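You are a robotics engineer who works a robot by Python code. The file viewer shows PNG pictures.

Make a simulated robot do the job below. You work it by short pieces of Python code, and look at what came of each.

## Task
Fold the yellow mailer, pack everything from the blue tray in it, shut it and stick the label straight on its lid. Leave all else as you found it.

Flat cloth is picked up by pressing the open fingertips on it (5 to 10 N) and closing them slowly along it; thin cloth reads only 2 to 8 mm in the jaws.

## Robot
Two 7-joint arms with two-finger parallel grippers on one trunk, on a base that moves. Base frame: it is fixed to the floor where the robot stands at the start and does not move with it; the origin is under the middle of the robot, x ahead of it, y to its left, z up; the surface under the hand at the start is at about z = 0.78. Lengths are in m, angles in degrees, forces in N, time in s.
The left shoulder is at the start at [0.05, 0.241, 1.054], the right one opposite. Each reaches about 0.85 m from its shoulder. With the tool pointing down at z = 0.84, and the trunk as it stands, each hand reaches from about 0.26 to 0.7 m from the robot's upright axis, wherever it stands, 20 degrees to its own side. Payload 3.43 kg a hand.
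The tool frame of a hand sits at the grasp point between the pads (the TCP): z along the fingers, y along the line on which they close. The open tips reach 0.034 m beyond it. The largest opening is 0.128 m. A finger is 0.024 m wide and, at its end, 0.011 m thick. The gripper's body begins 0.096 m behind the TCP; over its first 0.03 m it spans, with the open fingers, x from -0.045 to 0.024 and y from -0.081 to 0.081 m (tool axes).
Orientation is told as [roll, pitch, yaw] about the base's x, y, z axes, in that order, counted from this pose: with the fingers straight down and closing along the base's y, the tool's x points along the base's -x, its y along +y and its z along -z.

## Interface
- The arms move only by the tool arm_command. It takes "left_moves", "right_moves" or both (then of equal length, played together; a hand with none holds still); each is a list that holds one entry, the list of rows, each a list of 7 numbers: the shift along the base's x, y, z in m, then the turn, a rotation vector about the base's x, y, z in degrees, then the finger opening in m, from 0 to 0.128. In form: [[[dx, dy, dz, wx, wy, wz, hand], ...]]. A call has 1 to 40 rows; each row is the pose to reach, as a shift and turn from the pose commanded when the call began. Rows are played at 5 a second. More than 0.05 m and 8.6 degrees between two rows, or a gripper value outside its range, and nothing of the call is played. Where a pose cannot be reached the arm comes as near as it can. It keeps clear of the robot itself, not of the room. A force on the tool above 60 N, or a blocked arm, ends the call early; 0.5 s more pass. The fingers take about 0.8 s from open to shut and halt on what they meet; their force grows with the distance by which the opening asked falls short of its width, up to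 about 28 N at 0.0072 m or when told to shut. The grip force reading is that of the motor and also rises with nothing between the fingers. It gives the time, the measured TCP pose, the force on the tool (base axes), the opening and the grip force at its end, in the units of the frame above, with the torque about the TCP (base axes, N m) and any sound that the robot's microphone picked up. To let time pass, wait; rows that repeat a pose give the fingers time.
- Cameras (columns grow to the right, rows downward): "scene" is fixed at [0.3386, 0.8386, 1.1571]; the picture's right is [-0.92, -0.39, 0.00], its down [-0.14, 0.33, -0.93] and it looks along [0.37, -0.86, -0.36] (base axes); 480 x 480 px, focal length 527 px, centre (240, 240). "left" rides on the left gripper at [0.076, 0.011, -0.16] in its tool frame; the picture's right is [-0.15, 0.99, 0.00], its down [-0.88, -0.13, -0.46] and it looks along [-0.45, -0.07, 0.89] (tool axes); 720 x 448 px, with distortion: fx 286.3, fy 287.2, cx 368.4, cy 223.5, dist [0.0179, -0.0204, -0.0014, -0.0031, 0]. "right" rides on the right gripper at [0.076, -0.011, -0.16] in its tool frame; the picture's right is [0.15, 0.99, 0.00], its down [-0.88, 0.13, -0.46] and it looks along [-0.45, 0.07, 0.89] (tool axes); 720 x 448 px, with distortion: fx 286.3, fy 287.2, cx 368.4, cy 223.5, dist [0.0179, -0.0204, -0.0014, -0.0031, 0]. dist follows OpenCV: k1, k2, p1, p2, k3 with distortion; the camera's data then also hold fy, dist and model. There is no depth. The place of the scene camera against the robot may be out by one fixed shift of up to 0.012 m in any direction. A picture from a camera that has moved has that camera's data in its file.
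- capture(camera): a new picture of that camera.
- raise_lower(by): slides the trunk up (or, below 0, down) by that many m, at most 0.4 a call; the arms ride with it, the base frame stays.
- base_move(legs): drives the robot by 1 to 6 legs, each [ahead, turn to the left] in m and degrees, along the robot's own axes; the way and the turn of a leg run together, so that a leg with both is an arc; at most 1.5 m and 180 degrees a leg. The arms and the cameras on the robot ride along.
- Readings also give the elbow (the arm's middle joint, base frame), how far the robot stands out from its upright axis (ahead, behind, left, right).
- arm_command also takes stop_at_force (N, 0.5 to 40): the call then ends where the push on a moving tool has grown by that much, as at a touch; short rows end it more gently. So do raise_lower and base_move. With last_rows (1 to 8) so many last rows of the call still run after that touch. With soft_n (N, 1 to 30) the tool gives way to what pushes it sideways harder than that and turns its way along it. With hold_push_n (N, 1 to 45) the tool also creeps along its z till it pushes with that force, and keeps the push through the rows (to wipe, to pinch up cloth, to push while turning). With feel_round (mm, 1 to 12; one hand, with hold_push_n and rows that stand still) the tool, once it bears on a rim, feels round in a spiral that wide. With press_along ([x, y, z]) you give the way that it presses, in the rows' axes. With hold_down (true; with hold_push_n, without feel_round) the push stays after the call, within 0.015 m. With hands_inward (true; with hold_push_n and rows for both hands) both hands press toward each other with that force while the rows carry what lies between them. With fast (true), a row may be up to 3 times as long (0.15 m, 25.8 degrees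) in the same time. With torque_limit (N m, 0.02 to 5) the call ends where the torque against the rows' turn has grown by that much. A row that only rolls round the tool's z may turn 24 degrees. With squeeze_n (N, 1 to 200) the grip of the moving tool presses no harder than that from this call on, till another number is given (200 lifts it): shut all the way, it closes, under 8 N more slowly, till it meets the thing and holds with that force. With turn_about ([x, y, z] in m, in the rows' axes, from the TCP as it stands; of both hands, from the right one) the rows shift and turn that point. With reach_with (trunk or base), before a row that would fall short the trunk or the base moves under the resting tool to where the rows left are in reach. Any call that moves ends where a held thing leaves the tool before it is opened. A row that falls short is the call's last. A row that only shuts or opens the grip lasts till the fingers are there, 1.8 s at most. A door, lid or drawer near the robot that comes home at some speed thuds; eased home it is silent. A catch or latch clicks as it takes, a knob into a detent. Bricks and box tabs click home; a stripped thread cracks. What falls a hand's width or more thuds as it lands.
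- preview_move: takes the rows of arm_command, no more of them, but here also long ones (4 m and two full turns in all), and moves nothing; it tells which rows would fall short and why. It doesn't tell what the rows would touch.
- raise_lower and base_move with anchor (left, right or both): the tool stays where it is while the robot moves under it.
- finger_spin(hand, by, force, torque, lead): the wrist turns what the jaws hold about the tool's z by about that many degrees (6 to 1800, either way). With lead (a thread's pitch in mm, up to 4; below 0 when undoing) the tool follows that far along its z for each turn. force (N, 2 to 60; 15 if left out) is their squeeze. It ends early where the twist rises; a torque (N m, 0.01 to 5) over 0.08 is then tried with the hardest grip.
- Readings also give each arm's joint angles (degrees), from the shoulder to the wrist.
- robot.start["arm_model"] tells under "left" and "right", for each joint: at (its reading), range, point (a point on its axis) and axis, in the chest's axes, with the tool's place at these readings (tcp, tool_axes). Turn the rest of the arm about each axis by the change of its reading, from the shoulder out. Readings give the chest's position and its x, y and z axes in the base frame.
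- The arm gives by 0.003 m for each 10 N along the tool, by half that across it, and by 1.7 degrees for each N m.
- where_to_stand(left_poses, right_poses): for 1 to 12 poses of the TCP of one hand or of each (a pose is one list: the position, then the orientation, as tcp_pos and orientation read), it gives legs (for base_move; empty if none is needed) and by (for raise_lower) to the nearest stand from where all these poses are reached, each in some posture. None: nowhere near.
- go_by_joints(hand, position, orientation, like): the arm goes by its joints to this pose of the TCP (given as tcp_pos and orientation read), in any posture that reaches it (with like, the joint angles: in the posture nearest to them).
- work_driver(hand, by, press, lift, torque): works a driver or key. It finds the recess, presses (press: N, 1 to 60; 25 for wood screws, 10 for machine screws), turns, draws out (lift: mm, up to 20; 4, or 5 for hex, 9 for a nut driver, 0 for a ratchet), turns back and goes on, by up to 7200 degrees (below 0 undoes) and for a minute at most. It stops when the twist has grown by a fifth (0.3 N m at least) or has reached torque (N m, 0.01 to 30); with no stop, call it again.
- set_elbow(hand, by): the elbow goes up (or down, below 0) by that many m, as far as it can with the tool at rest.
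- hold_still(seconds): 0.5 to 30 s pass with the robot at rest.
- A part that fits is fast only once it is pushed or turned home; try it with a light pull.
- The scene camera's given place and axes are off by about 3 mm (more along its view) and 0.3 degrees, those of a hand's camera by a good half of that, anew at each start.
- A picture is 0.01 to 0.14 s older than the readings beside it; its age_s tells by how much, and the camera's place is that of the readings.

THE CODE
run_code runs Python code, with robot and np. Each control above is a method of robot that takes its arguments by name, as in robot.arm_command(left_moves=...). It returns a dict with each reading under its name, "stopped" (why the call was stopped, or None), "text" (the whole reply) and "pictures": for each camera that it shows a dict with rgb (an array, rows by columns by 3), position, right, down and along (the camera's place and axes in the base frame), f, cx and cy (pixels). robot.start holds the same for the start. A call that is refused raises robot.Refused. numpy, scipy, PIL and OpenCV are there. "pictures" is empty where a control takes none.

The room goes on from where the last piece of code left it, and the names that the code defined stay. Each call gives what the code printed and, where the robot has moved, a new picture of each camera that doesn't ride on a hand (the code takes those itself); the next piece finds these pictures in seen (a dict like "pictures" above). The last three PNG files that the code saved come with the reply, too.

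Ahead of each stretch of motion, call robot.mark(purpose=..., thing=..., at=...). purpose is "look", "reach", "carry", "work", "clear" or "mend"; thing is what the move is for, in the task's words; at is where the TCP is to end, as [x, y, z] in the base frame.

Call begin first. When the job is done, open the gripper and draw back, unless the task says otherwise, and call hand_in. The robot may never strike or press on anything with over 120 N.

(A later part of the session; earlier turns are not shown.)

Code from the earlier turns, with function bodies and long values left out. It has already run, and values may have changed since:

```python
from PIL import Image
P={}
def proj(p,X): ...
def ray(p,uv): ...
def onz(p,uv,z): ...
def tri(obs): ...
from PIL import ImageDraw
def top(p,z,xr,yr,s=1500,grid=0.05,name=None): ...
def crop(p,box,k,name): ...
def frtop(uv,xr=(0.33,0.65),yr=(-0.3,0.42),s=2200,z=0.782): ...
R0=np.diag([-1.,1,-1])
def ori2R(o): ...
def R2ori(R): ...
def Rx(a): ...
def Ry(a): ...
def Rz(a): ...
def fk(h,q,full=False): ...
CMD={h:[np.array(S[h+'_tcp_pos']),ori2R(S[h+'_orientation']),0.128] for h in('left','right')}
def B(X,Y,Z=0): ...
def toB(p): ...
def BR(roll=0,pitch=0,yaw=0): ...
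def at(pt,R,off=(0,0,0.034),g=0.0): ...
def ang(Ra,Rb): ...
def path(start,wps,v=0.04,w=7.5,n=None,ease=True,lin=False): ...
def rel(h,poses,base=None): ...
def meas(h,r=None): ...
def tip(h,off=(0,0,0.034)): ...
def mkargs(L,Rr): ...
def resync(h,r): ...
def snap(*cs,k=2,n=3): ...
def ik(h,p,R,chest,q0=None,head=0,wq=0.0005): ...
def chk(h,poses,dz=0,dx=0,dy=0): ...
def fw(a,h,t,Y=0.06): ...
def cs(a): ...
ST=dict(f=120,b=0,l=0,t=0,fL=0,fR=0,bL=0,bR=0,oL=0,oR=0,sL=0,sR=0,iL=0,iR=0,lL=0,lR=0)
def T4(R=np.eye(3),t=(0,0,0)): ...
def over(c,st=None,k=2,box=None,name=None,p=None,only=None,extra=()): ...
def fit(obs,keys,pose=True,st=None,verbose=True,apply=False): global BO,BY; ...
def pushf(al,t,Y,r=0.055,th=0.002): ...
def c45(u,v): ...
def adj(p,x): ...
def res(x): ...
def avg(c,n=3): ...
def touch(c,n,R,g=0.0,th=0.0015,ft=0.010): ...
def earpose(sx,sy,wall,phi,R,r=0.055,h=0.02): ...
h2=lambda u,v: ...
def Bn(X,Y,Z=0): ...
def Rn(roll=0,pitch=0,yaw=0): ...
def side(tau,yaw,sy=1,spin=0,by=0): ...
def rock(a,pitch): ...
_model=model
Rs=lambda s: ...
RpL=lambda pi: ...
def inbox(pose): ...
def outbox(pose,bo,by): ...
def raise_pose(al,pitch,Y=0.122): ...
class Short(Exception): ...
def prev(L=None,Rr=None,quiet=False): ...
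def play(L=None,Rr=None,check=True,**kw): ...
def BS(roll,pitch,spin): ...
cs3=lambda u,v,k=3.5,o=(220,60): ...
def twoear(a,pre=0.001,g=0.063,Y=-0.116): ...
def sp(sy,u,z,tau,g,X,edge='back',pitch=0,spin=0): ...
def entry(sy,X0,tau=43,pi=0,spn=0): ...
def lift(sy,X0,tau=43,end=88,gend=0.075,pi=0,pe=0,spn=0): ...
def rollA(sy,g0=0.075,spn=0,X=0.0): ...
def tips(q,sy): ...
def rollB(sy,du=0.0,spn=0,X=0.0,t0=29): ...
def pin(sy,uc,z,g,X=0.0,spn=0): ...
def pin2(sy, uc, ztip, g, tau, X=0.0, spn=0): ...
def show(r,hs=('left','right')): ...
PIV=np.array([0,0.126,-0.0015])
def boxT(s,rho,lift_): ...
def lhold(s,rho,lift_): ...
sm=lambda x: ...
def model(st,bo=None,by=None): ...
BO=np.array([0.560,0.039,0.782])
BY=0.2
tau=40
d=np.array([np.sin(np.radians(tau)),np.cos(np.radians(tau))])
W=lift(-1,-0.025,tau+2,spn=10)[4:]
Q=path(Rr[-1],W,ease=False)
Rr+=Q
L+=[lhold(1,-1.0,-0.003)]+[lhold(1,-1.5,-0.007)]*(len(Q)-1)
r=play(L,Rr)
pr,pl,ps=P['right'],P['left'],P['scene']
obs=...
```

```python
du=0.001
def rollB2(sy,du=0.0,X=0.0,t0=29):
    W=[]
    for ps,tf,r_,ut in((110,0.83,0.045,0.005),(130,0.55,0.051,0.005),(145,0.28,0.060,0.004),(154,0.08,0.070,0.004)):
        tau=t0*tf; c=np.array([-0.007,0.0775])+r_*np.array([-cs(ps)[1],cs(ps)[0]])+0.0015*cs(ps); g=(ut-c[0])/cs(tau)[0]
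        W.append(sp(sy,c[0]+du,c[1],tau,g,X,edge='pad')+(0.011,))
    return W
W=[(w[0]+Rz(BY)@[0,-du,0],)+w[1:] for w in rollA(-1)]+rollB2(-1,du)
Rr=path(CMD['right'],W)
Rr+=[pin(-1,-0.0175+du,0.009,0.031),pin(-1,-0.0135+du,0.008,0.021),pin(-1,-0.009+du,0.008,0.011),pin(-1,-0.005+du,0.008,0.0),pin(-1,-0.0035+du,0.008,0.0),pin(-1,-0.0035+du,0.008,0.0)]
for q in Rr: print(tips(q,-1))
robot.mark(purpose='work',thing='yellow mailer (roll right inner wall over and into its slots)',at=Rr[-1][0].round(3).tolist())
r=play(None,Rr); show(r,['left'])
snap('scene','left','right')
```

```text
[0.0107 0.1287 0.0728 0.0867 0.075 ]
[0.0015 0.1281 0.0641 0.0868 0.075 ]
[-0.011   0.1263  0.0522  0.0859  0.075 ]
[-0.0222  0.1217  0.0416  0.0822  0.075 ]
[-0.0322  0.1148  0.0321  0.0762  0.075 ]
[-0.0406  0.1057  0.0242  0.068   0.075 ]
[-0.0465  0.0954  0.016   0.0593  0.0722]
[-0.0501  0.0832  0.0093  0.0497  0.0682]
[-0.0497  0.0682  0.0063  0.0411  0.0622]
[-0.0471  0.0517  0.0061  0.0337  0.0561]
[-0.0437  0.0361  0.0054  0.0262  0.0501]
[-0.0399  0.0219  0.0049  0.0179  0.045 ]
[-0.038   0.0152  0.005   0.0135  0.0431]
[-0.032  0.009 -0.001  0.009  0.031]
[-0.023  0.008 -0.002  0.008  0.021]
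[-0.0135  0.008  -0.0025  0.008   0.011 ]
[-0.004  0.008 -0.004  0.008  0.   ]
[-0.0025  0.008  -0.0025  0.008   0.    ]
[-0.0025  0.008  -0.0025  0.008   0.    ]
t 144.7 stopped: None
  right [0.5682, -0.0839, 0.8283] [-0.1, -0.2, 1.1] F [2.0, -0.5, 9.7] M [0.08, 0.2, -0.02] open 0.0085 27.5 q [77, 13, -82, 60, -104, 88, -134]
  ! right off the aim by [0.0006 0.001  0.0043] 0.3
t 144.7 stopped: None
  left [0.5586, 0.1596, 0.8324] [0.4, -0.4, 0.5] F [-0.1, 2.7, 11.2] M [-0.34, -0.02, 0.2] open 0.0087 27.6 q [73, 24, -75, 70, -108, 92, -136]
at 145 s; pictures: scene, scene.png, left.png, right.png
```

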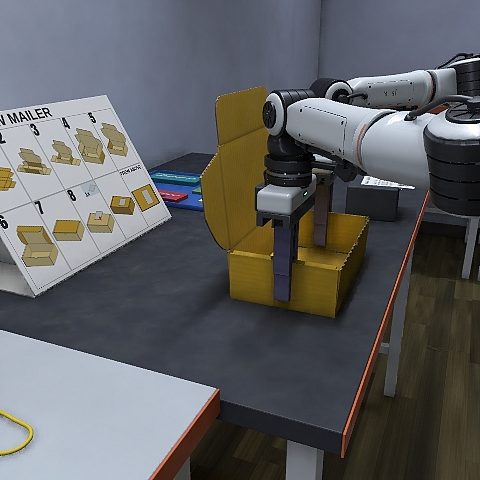

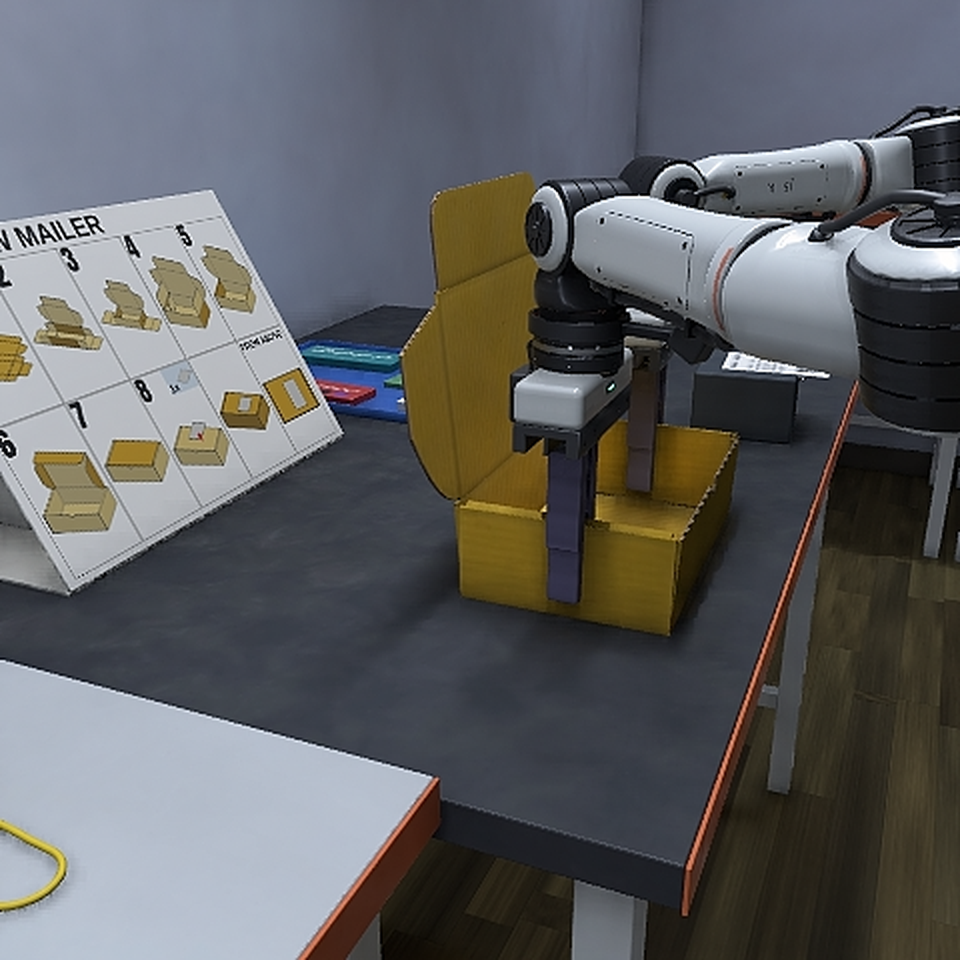

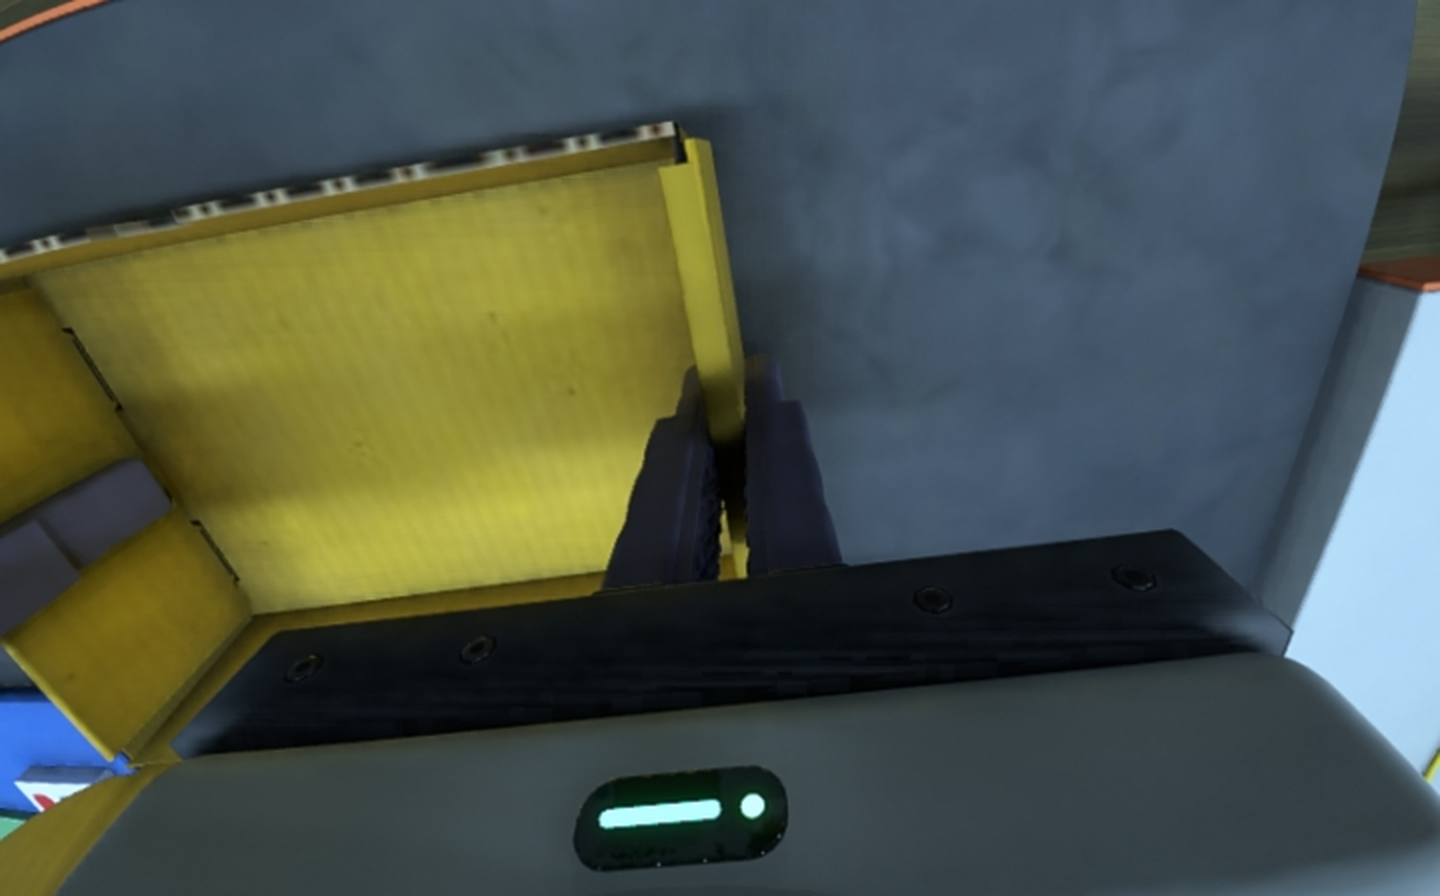

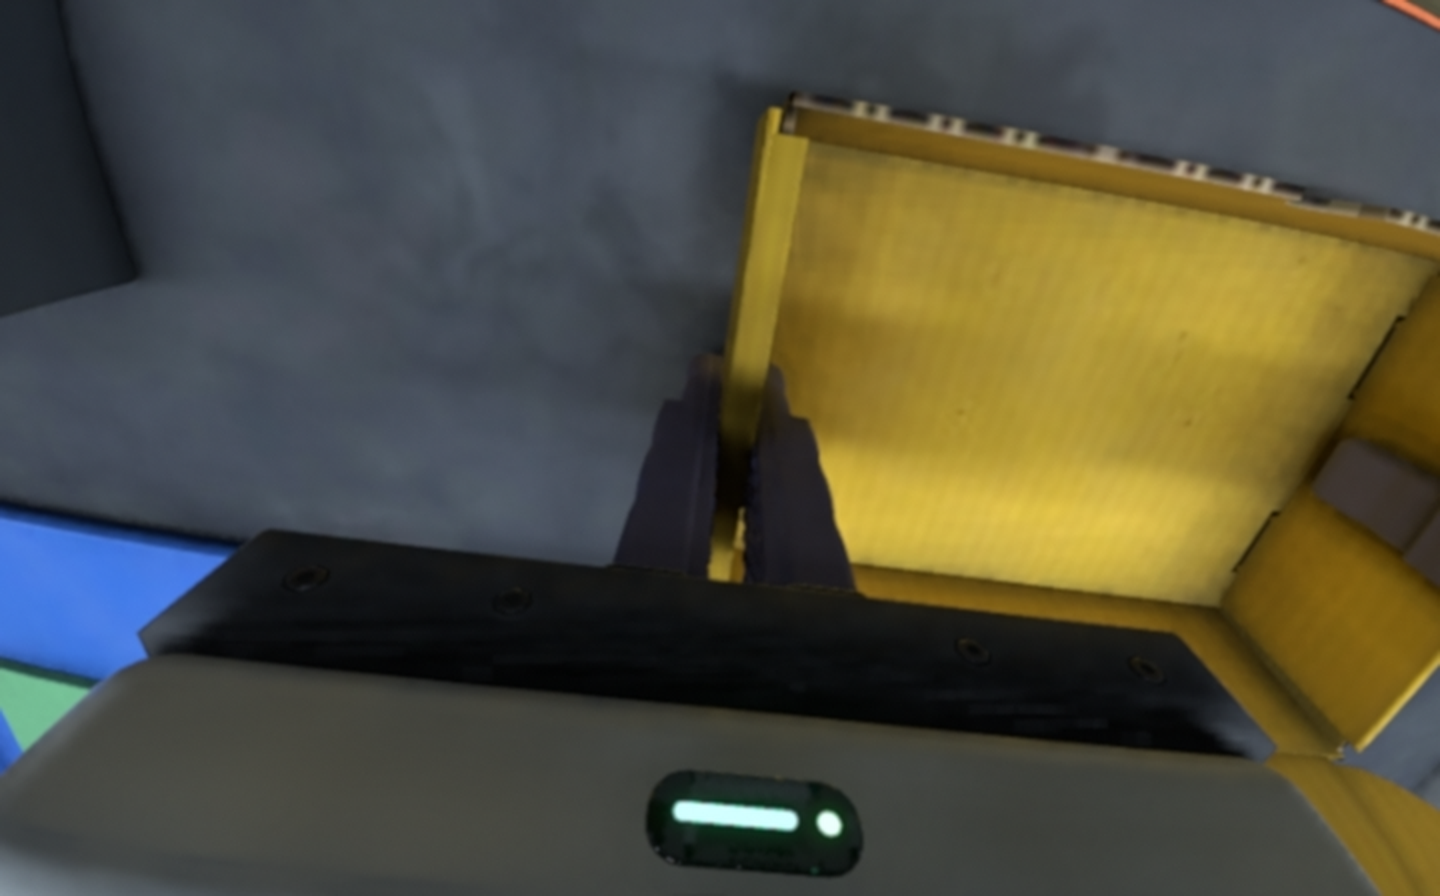

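```python
print(r['text'])
P['left']=avg('left',16); P['right']=avg('right',16)
def enh(p,box,k,name,rot=0,gam=0.7):
    im=Image.fromarray(p['rgb']).crop(box); im=im.resize((im.width*k,im.height*k),Image.BICUBIC)
    a=(np.array(im)/255.)**gam; Image.fromarray((a*255).astype('uint8')).rotate(rot,expand=True).save(name)
enh(P['left'],(10,135,140,315),7,'a.png'); enh(P['right'],(600,125,720,310),7,'b.png')
```

```text
time: 144.7
left_tcp_pos: [0.5586, 0.1596, 0.8324]
left_orientation: [0.4, -0.4, 0.5]
left_contact_force: [-0.1, 2.7, 11.2]
left_moment: [-0.34, -0.02, 0.2]
left_opening: 0.0087
left_finger_force: 27.6
left_joint angles: [72.7, 24.3, -75.4, 70.2, -107.7, 91.6, -135.7]
left_elbow: [0.3309, 0.3523, 1.0671]
right_tcp_pos: [0.5682, -0.0839, 0.8283]
right_orientation: [-0.1, -0.2, 1.1]
right_contact_force: [2.0, -0.5, 9.7]
right_moment: [0.08, 0.2, -0.02]
right_opening: 0.0085
right_finger_force: 27.5
right_joint angles: [77.0, 12.7, -82.3, 60.3, -103.5, 87.8, -134.2]
right_elbow: [0.3491, -0.2884, 1.0833]
right joints allow a turn about the tool's z of: [320.0, -30.0]
trunk travel left (down, up): [-0.318, 0.083]
robot x, y, heading: [0.0009, 0.0015, 0.2]
stands out: [0.615, 0.28, 0.422, 0.357]
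chest position: [-0.0015, 0.0008, 1.1481]
chest axes: [[1.0, 0.0002, 0.0016], [-0.0002, 1.0, -0.0002], [-0.0016, 0.0002, 1.0]]
at 145 s; pictures: a.png, b.png
```

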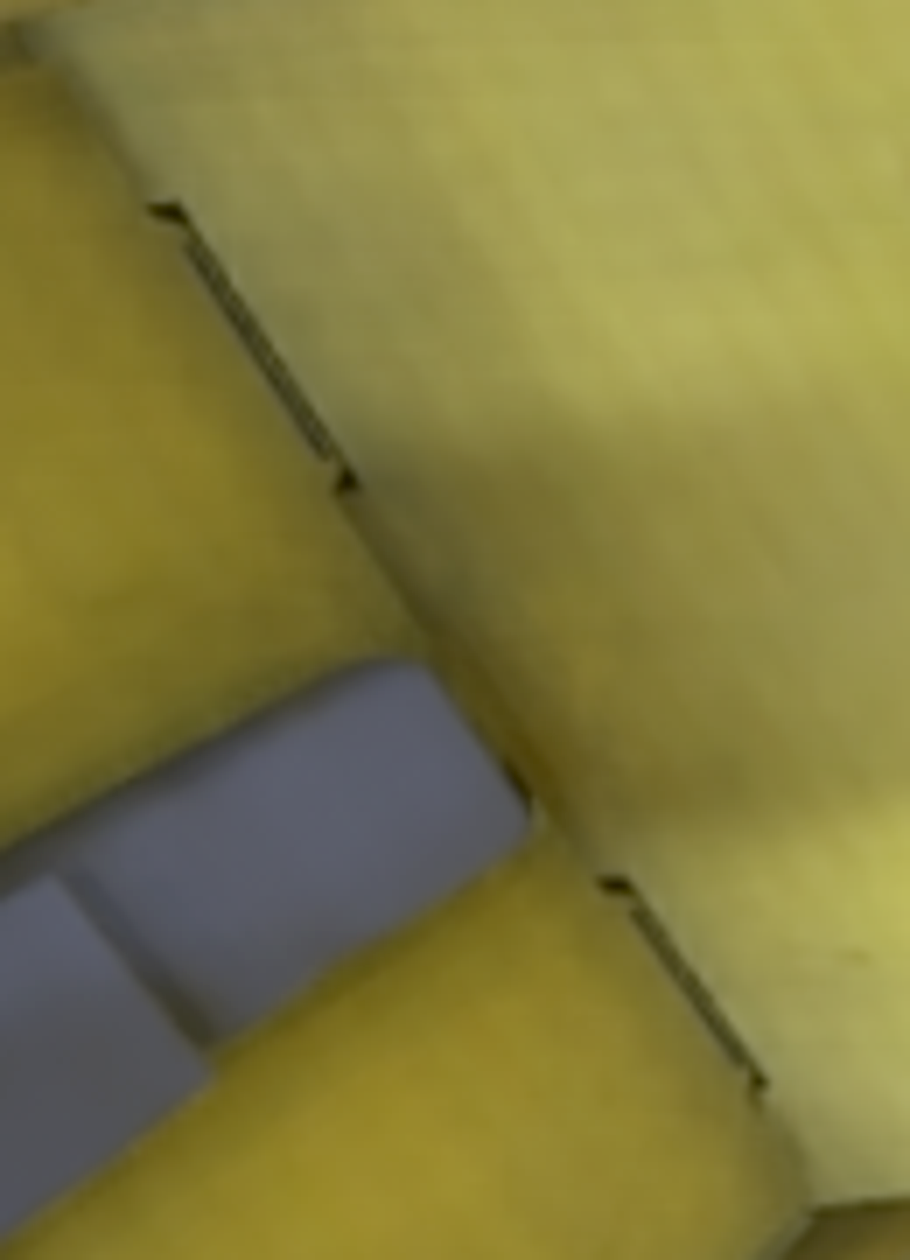

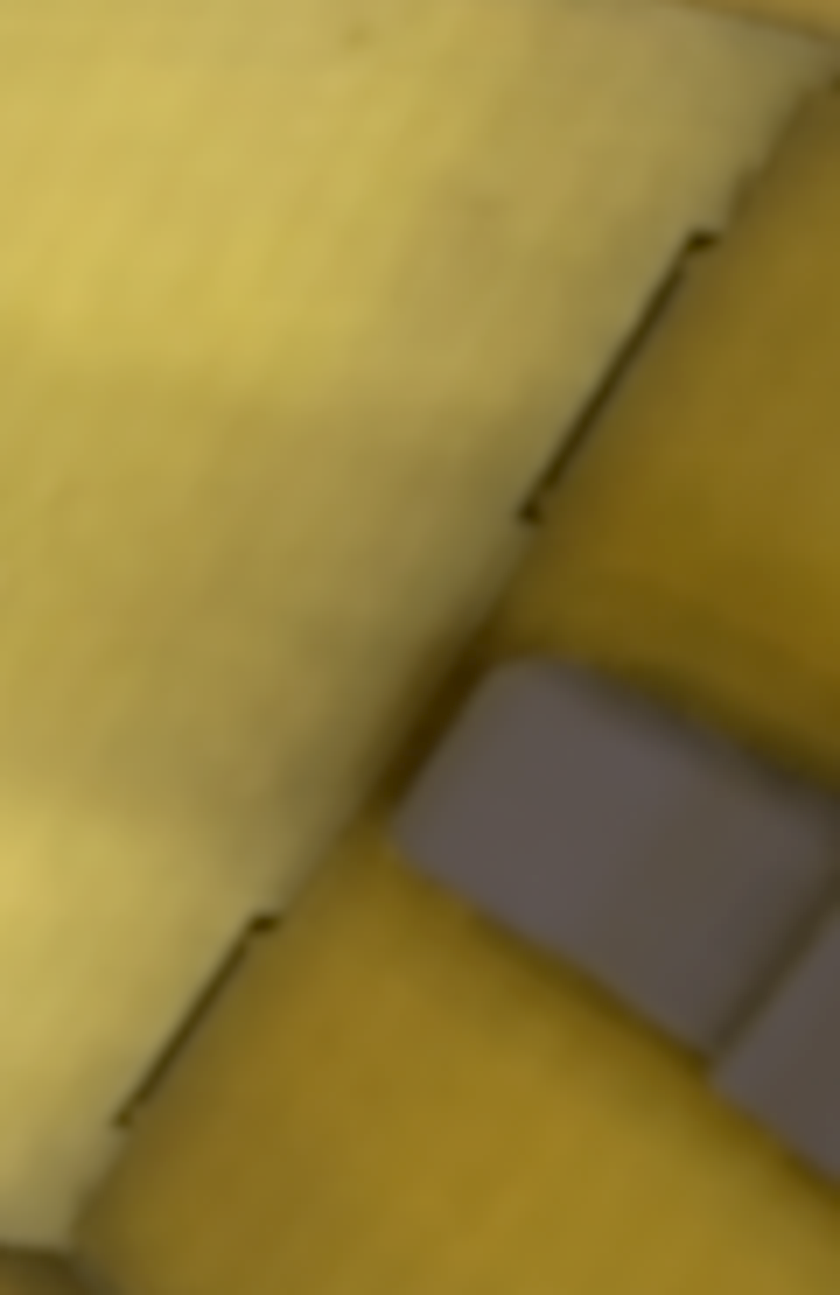

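```python
from scipy.ndimage import map_coordinates
def onY(p,uv,Y):
    d=Rz(BY).T@ray(p,np.array(uv)); o=toB(p['position']); return o+d*(Y-o[1])/d[1]
def wallview(p,Y,name,Xr=(-0.09,0.09),Zr=(-0.02,0.095),s=0.00015,gam=0.7):
    xs=np.arange(Xr[0],Xr[1],s); zs=np.arange(Zr[1],Zr[0],-s); XX,ZZ=np.meshgrid(xs,zs)
    pts=BO+np.stack([XX,np.full_like(XX,Y),ZZ],-1).reshape(-1,3)@Rz(BY).T
    uv=proj(p,pts); im=np.stack([map_coordinates(p['rgb'][...,c].astype(float),[uv[:,1],uv[:,0]],order=3,cval=0) for c in range(3)],-1).reshape(len(zs),len(xs),3)
    I=Image.fromarray((np.clip(im/255,0,1)**gam*255).astype('uint8')); d=ImageDraw.Draw(I)
    for z in np.arange(np.ceil(Zr[0]/0.005)*0.005,Zr[1],0.005):
        y=(Zr[1]-z)/s; d.line([(0,y),(25,y)],fill=(255,0,0)); d.text((28,y-5),'%.0f'%(z*1000),fill=(255,0,0)); d.line([(I.width-25,y),(I.width,y)],fill=(255,0,0))
    I.save(name); return im,xs,zs
print(toB(meas('left',r)[0]),toB(meas('right',r)[0]))
wallview(P['left'],-0.116,'a.png'); wallview(P['right'],0.1165,'b.png'); wallview(pl,-0.116,'c.png')
```

```text
[-0.00333309  0.12262332  0.0504    ] [ 0.00066418 -0.12103306  0.0463    ]
at 145 s; pictures: a.png, b.png, c.png
```

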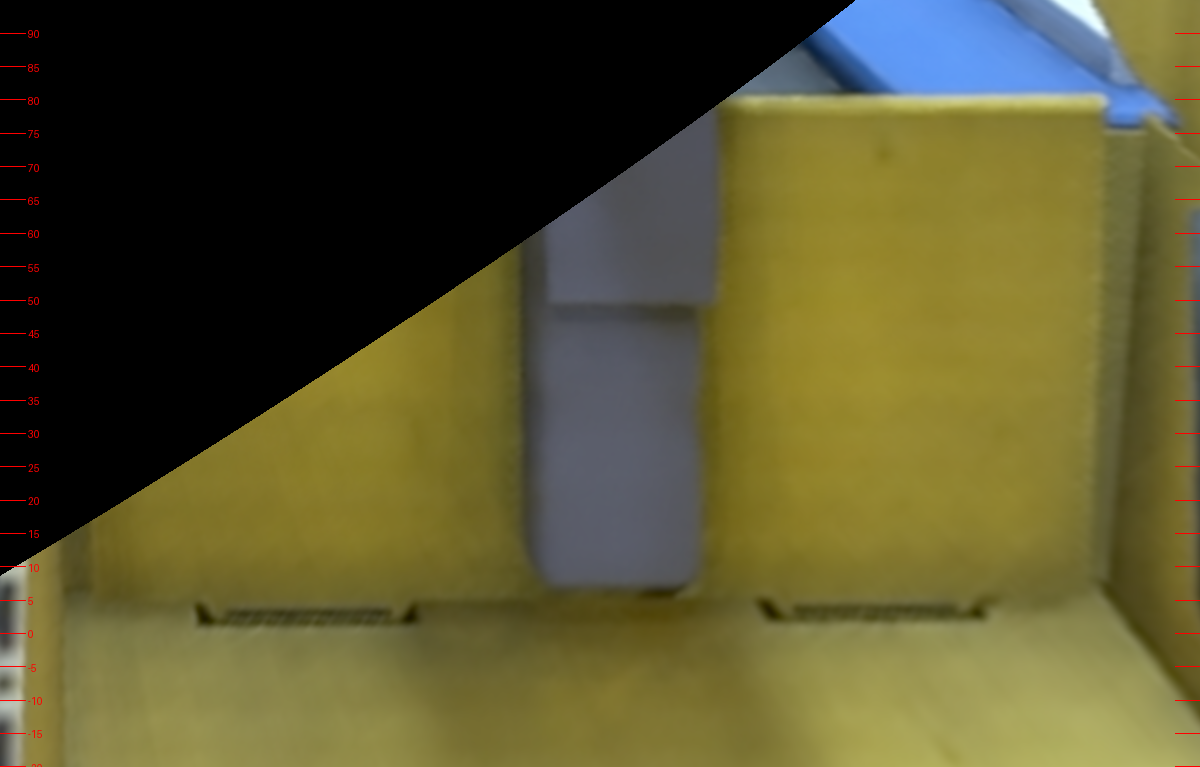

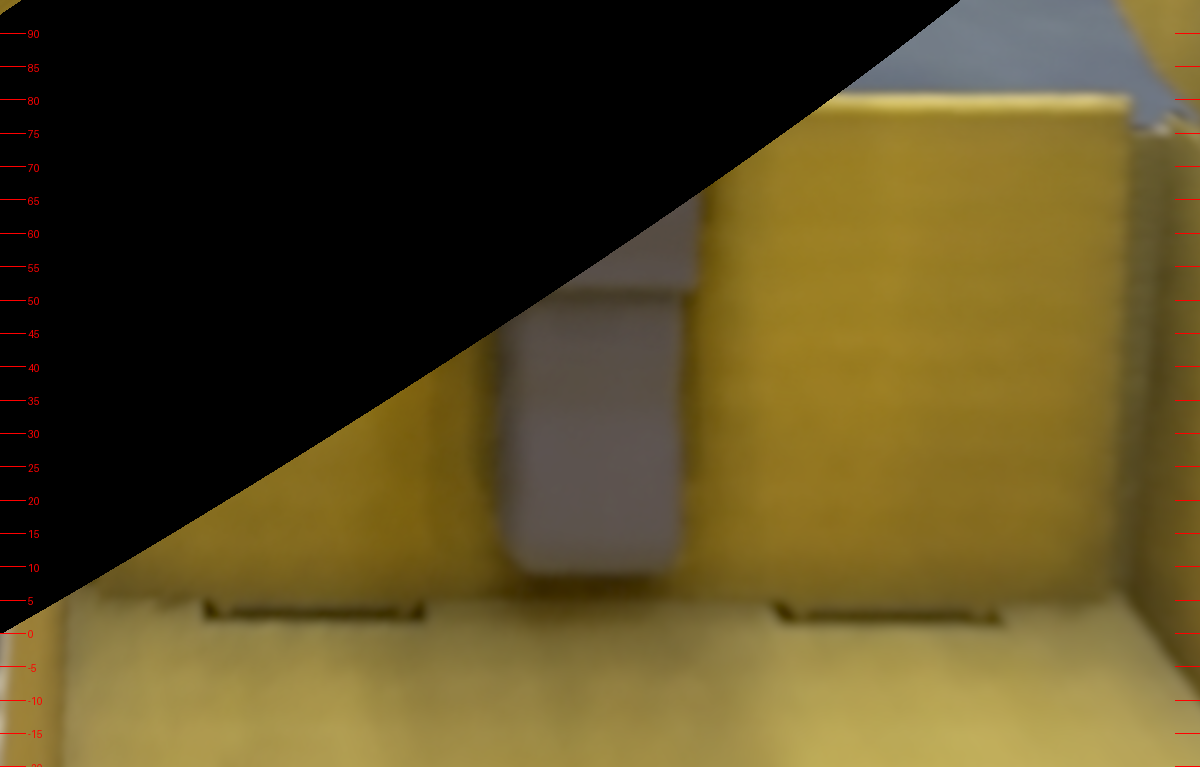

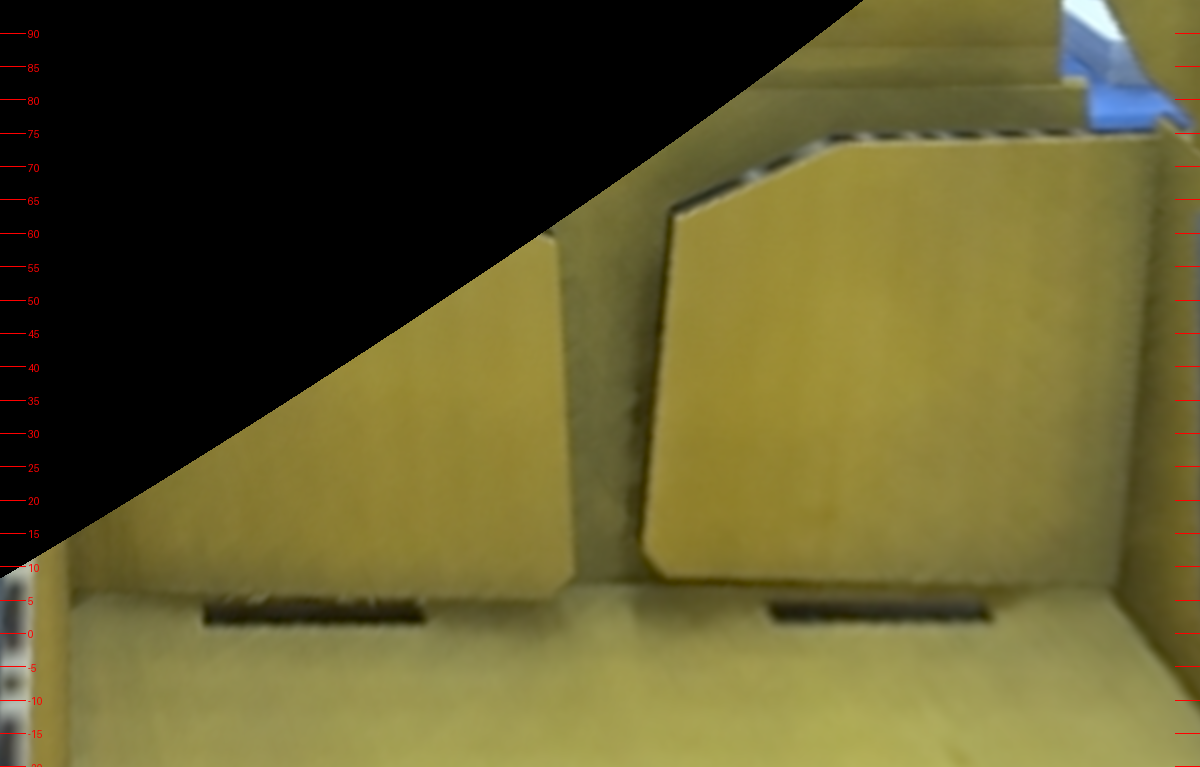

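```python
def foot(sy,u,z,tau=-3,g=0.030,X=0.0): return sp(sy,u,z,tau,g,X,edge='pad')
u0=-0.0085
Rr=[foot(-1,u0-0.005,0.011,-1,0.026),foot(-1,u0-0.002,0.017,-3),foot(-1,u0+0.001,0.021),foot(-1,u0+0.005,0.021),foot(-1,u0+0.009,0.019),foot(-1,u0+0.010,0.015),foot(-1,u0+0.010,0.010),foot(-1,u0+0.010,0.005),foot(-1,u0+0.010,0.002),foot(-1,u0+0.010,0.002)]
robot.mark(purpose='work',thing='yellow mailer (press right tabs out and down into their slots)',at=foot(-1,u0,0.006)[0].round(3).tolist())
r=play(None,Rr); show(r,['left']); print(tips(meas('right',r)+(0.03,),-1))
P['left']=avg('left',16); P['right']=avg('right',8)
dY=toB(meas('left',r)[0])[1]-0.12262; print(dY)
wallview(P['left'],-0.116+dY,'a.png'); snap('right')
```

```text
t 146.9 stopped: None
  right [0.567, -0.0972, 0.8237] [-2.4, -0.1, 1.4] F [0.7, 7.7, 5.5] M [0.36, 0.05, -0.08] open 0.0311 4.1 q [77, 13, -84, 60, -104, 88, -134]
  ! right off the aim by [-0.001   0.0049  0.005 ] 0.6
t 146.9 stopped: None
  left [0.5591, 0.1554, 0.8322] [0.2, -0.4, 0.2] F [1.7, -4.9, 9.2] M [-0.31, 0.24, 0.12] open 0.0086 27.5 q [73, 24, -75, 70, -108, 91, -136]
[-0.0038  0.0071  0.0262  0.0084  0.03  ]
-0.0042070697215987884
at 147 s; pictures: scene, a.png, right.png
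```

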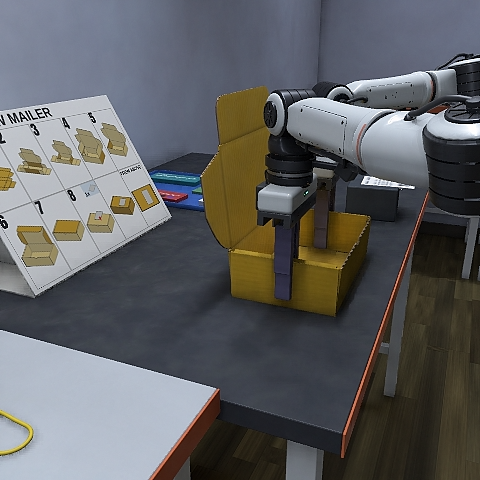

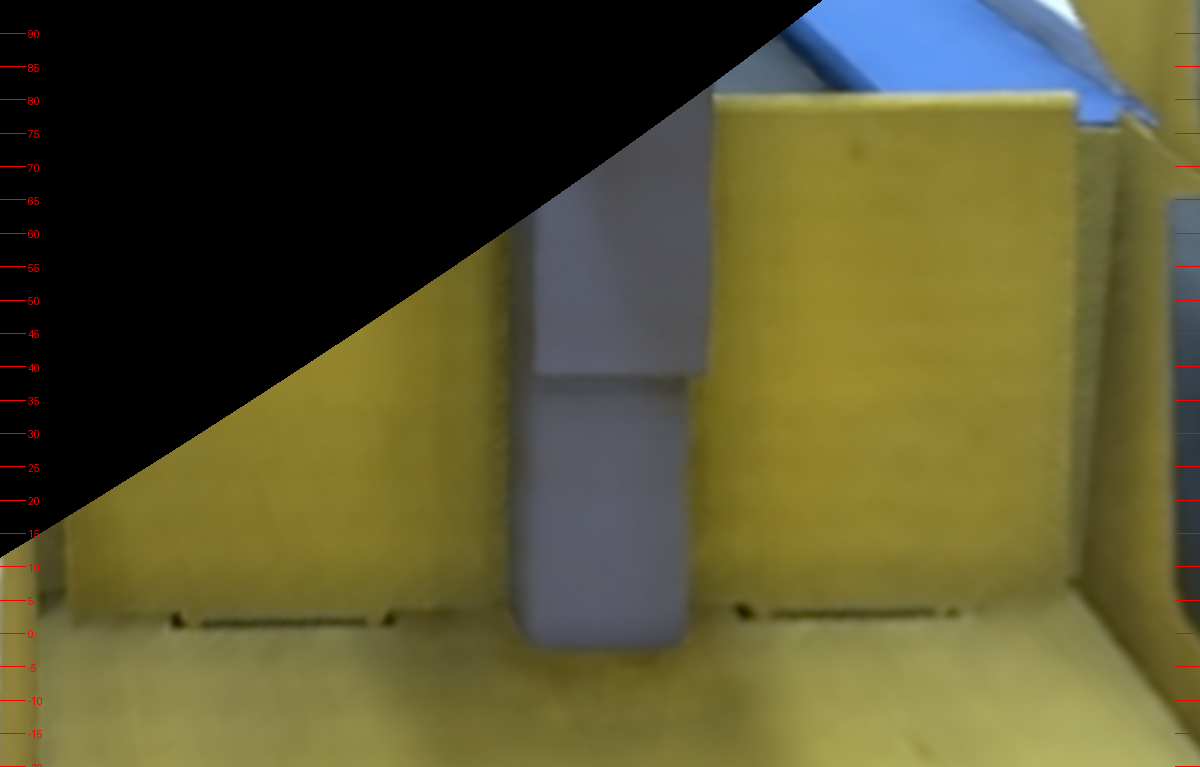

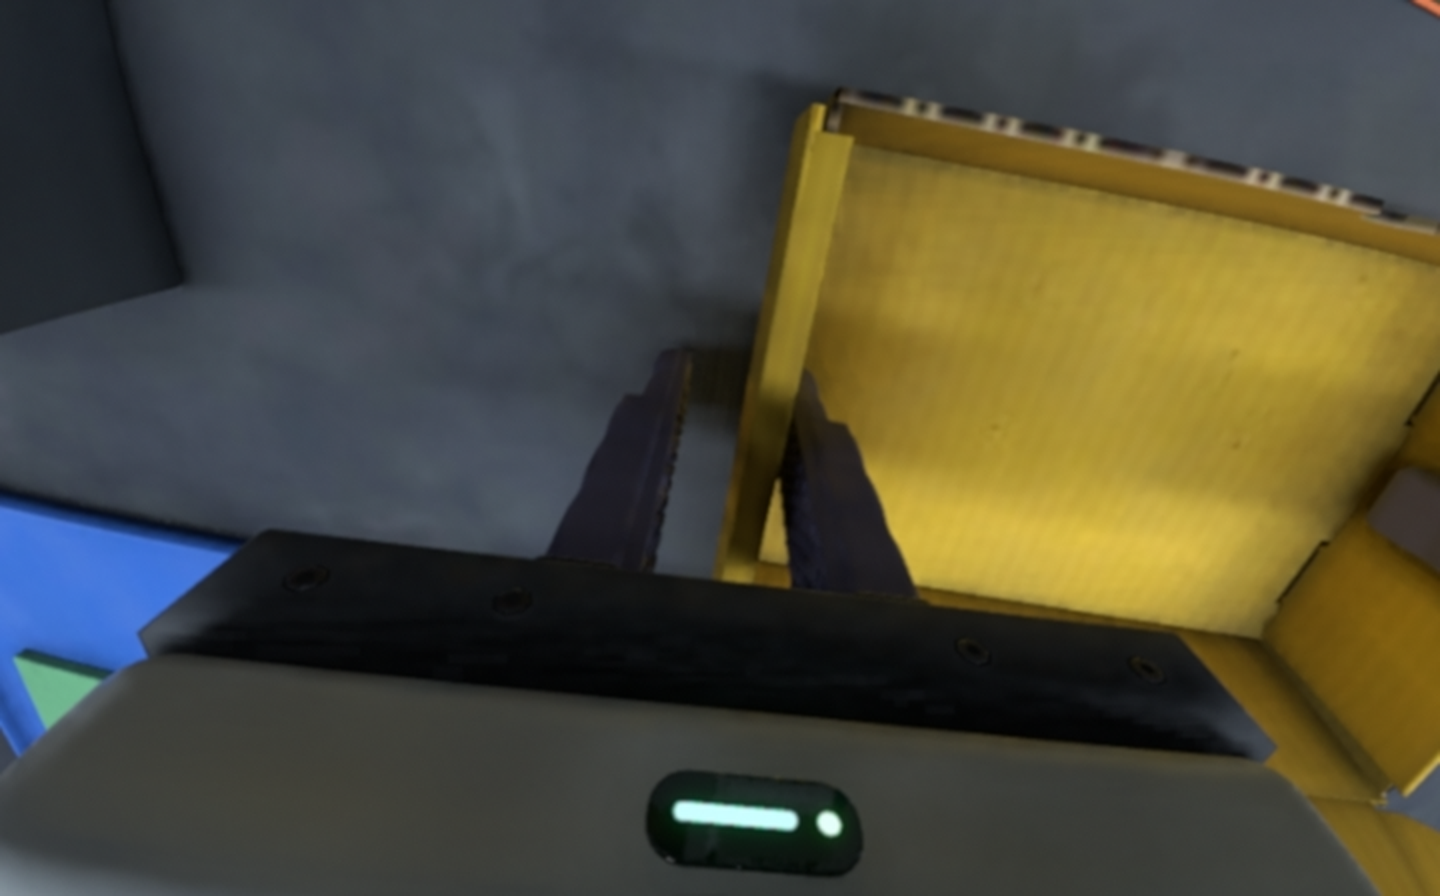

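```python
ucR=-0.0020
Rr=[foot(-1,u0+0.003,0.010,-3,0.030),foot(-1,u0+0.002,0.020,-3,0.022),pin2(-1,ucR,0.023,0.010,-3),pin2(-1,ucR,0.023,0.0,-3),pin2(-1,ucR,0.023,0.0,-3),pin2(-1,ucR,0.023,0.0,-3)]
r=play(None,Rr); show(r,['left']); print(tips(meas('right',r)+(0.0,),-1))
P['left']=avg('left',16); P['right']=avg('right',8)
dY=toB(meas('left',r)[0])[1]-0.12262; print(dY)
wallview(P['left'],-0.116+dY,'a.png')
```

```text
t 148.5 stopped: None
  right [0.5688, -0.0867, 0.8399] [-2.1, 0.0, 0.9] F [1.0, -1.1, -1.3] M [0.64, -0.03, -0.34] open 0.0085 28.0 q [78, 12, -83, 60, -103, 90, -134]
  > left_mean force: [0.13, -1.01, 10.4]
  > right_mean force: [0.23, -1.26, -1.58]
t 148.5 stopped: None
  left [0.5593, 0.1557, 0.8316] [-0.6, -0.4, 0.2] F [-0.8, -1.5, 10.9] M [-1.0, 0.07, 0.17] open 0.0085 28.5 q [72, 25, -75, 71, -107, 91, -136]
  > left_mean force: [0.13, -1.01, 10.4]
  > right_mean force: [0.23, -1.26, -1.58]
[0.0006 0.0239 0.0006 0.0239 0.    ]
-0.003911748820186994
at 149 s; pictures: scene, a.png
```

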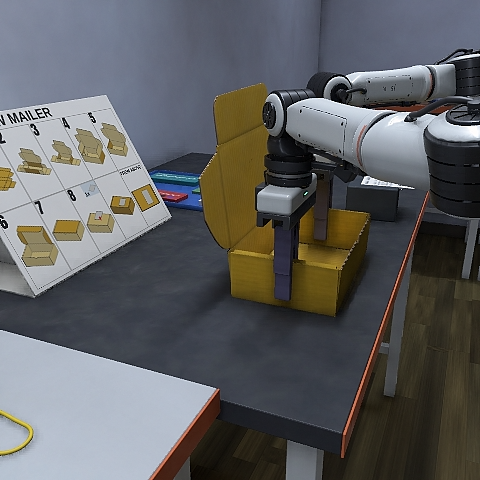

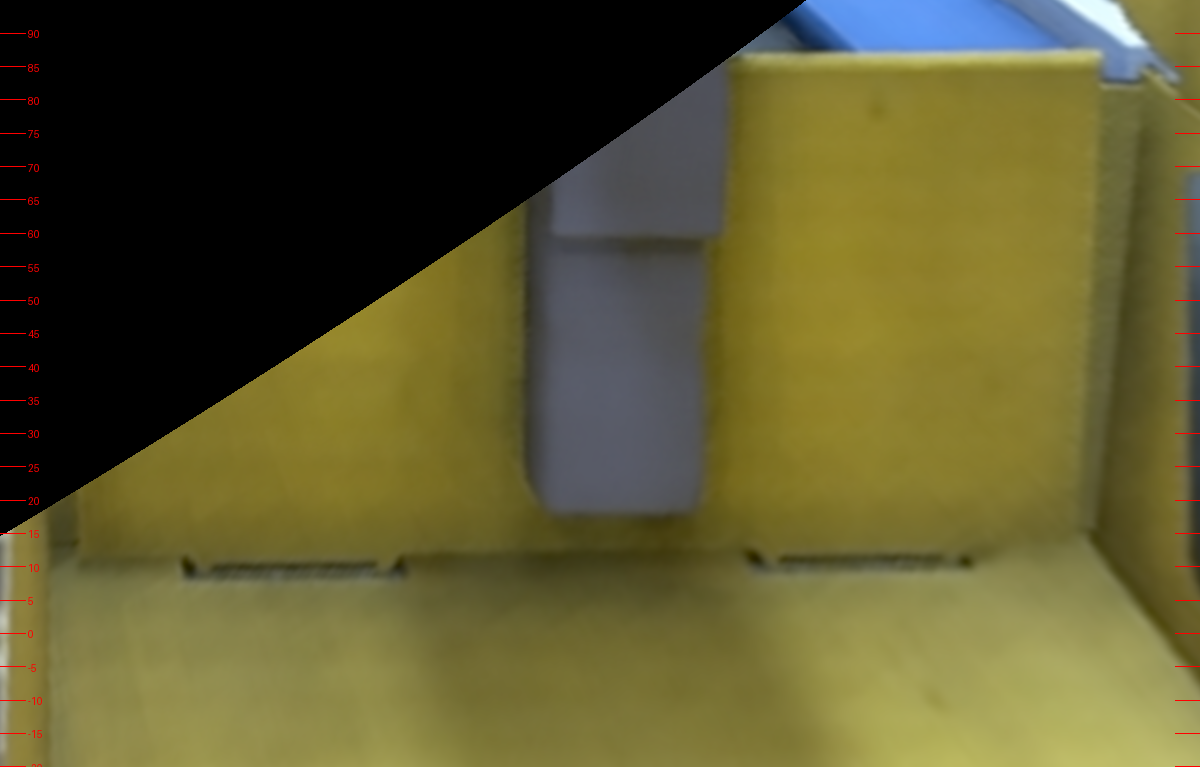

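```python
q=CMD['right']
r=play(None,[tuple(q)]*10,hold_push_n=45,press_along=[0,0,-1]); show(r,['left']); print(tips(meas('right',r)+(0.0,),-1))
P['left']=avg('left',16); P['right']=avg('right',8)
dY=toB(meas('left',r)[0])[1]-0.12262; print(dY)
wallview(P['left'],-0.116+dY,'a.png')
```

```text
t 150.9 stopped: None
  right [0.5698, -0.0879, 0.8234] [-1.1, -0.7, 1.1] F [-4.0, -7.6, 37.2] M [1.13, 0.02, -0.13] open 0.0092 28.1 q [77, 12, -83, 59, -104, 87, -135]
  > left_mean force: [4.16, -2.83, 7.78]
  > right_mean force: [-3.67, -6.25, 26.69]
t 150.9 stopped: None
  left [0.5583, 0.1576, 0.8315] [0.5, -0.5, 0.5] F [4.9, -2.6, 7.0] M [-0.35, 0.27, 0.31] open 0.0088 27.8 q [73, 24, -76, 70, -108, 91, -136]
  > left_mean force: [4.16, -2.83, 7.78]
  > right_mean force: [-3.67, -6.25, 26.69]
[0.0012 0.0074 0.0012 0.0074 0.    ]
-0.001989252647196141
at 151 s; pictures: scene, a.png
```

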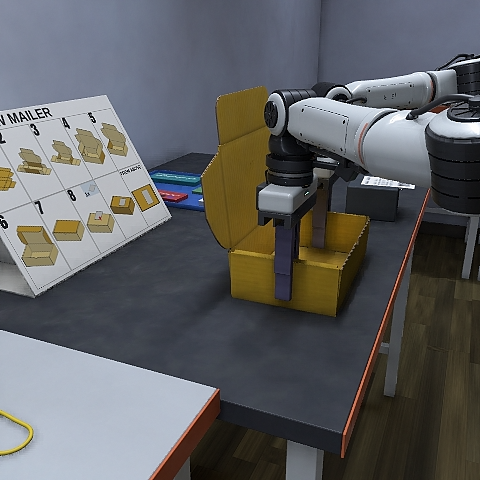

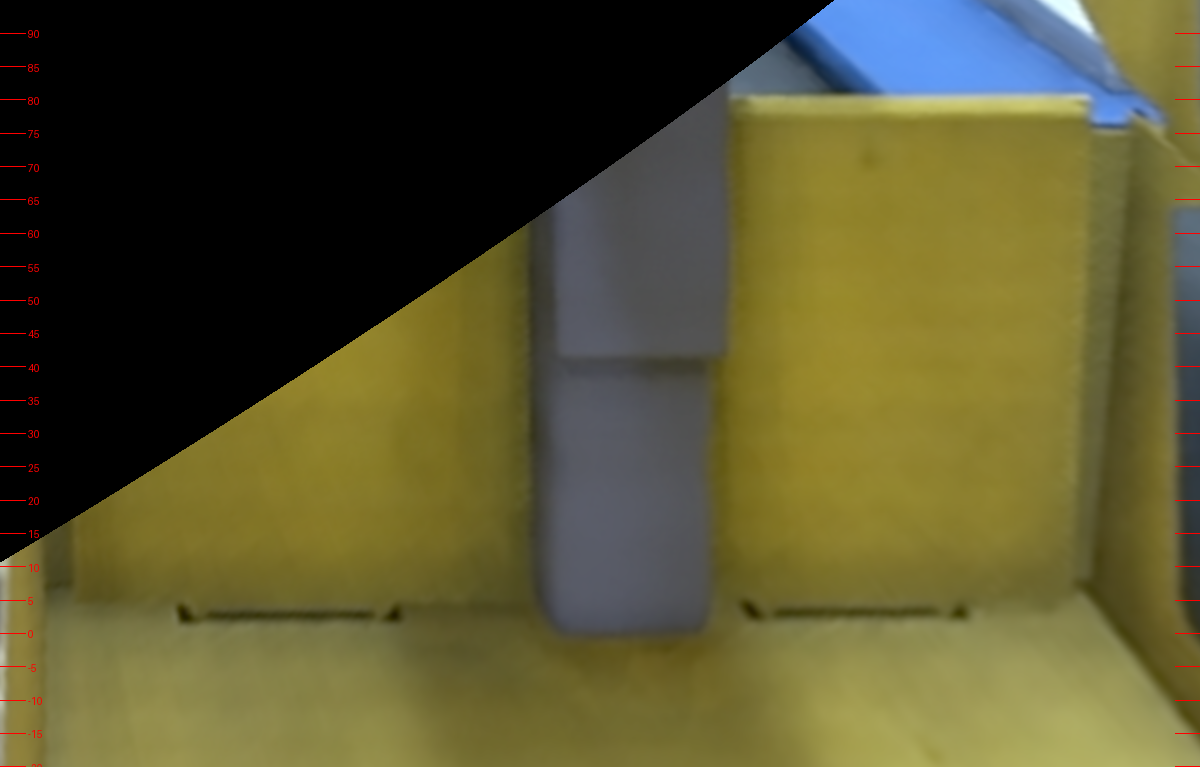

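```python
pR,RR=meas('right',r); wtop=toB(pR+RR@[0,0,0.034-0.070]); print('right wall top centre',wtop)
def presstop(sy,Yc,z,X,tau=60,yaw=15):
    # hand of side sy reaches across to the other wall
    R=Rz(BY+sy*yaw)@Rx(-sy*tau)@R0
    return at(B(X,Yc,z),R,(0,sy*0.0095,0.034),0.0)
for yaw in(0,15,30):
    chk('left',[presstop(1,wtop[1]+0.0005,0.079,-0.036,60,yaw)])
    print(prev([presstop(1,wtop[1],0.079,-0.036,60,yaw)]))
```

```text
right wall top centre [ 0.00173466 -0.12437603  0.07739068]
    [ 0.531 -0.063  0.886] [-60.   0.   1.] [  51   17  -50   74  -85   62 -148] err 0.000 0.0 elbow [0.29 0.32 0.97]
1 rows: every row is in reach
True
    [ 0.525 -0.064  0.886] [-60.  -0.  16.] [  48   24  -56   91 -101   46 -122] err 0.000 0.0 elbow [0.27 0.35 0.96]
1 rows: every row is in reach
True
    [ 0.519 -0.066  0.886] [-60.   0.  31.] [  50   28  -67  102 -131   39  -81] err 0.000 0.0 elbow [0.27 0.37 0.97]
1 rows: every row is in reach
True
at 151 s; pictures: scene
```

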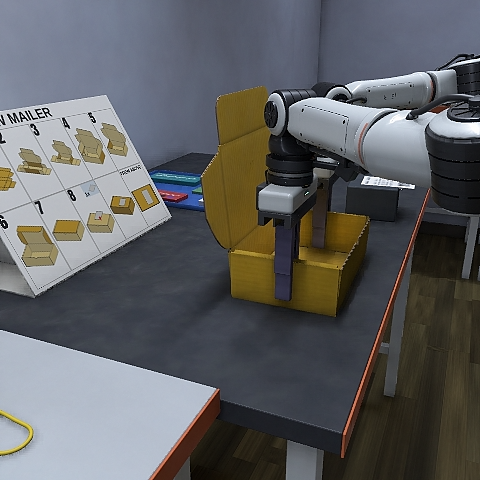

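```python
resync('left',r); c=CMD['left']; pm,Rm=meas('left',r)
Yc=wtop[1]+0.001
G=presstop(1,Yc,0.088,-0.036,63,4)
Rv=BS(0,0,0)
W=[(pm,Rv,0.024,0.02),(pm+[0,0,0.03],Rv,0.024),(pm+[0,-0.002,0.078],Rv,0.024),at(B(-0.02,0.02,0.115),Rz(BY+2)@Rx(-32)@R0,g=0.0),at(B(-0.035,Yc+0.03,0.100),Rz(BY+4)@Rx(-58)@R0,g=0.0),G+(0.02,)]
L=[(pm,Rv,0.024)]+path((pm,Rv,0.024),W[1:],w=8)
robot.mark(purpose='reach',thing='yellow mailer (top of the right wall)',at=G[0].round(3).tolist())
r=play(L); show(r,['right'])
snap('scene','left','right')
```

```text
t 154.6 stopped: None
  left [0.5315, -0.058, 0.889] [-62.1, -0.2, 4.8] F [0.0, 0.7, -1.2] M [-0.02, -0.02, -0.01] open 0.0001 21.7 q [49, 20, -51, 79, -85, 57, -145]
  > heard: click, click
  ! left off the aim by [ 0.0023  0.0032 -0.0049] 1.1
t 154.6 stopped: None
  right [0.5708, -0.0882, 0.8216] [-1.1, -0.7, 1.1] F [-3.0, -7.1, 34.8] M [1.16, 0.02, -0.13] open 0.0087 27.9 q [77, 12, -83, 59, -104, 87, -135]
  > heard: click, click
at 155 s; pictures: scene, scene.png, left.png, right.png
```

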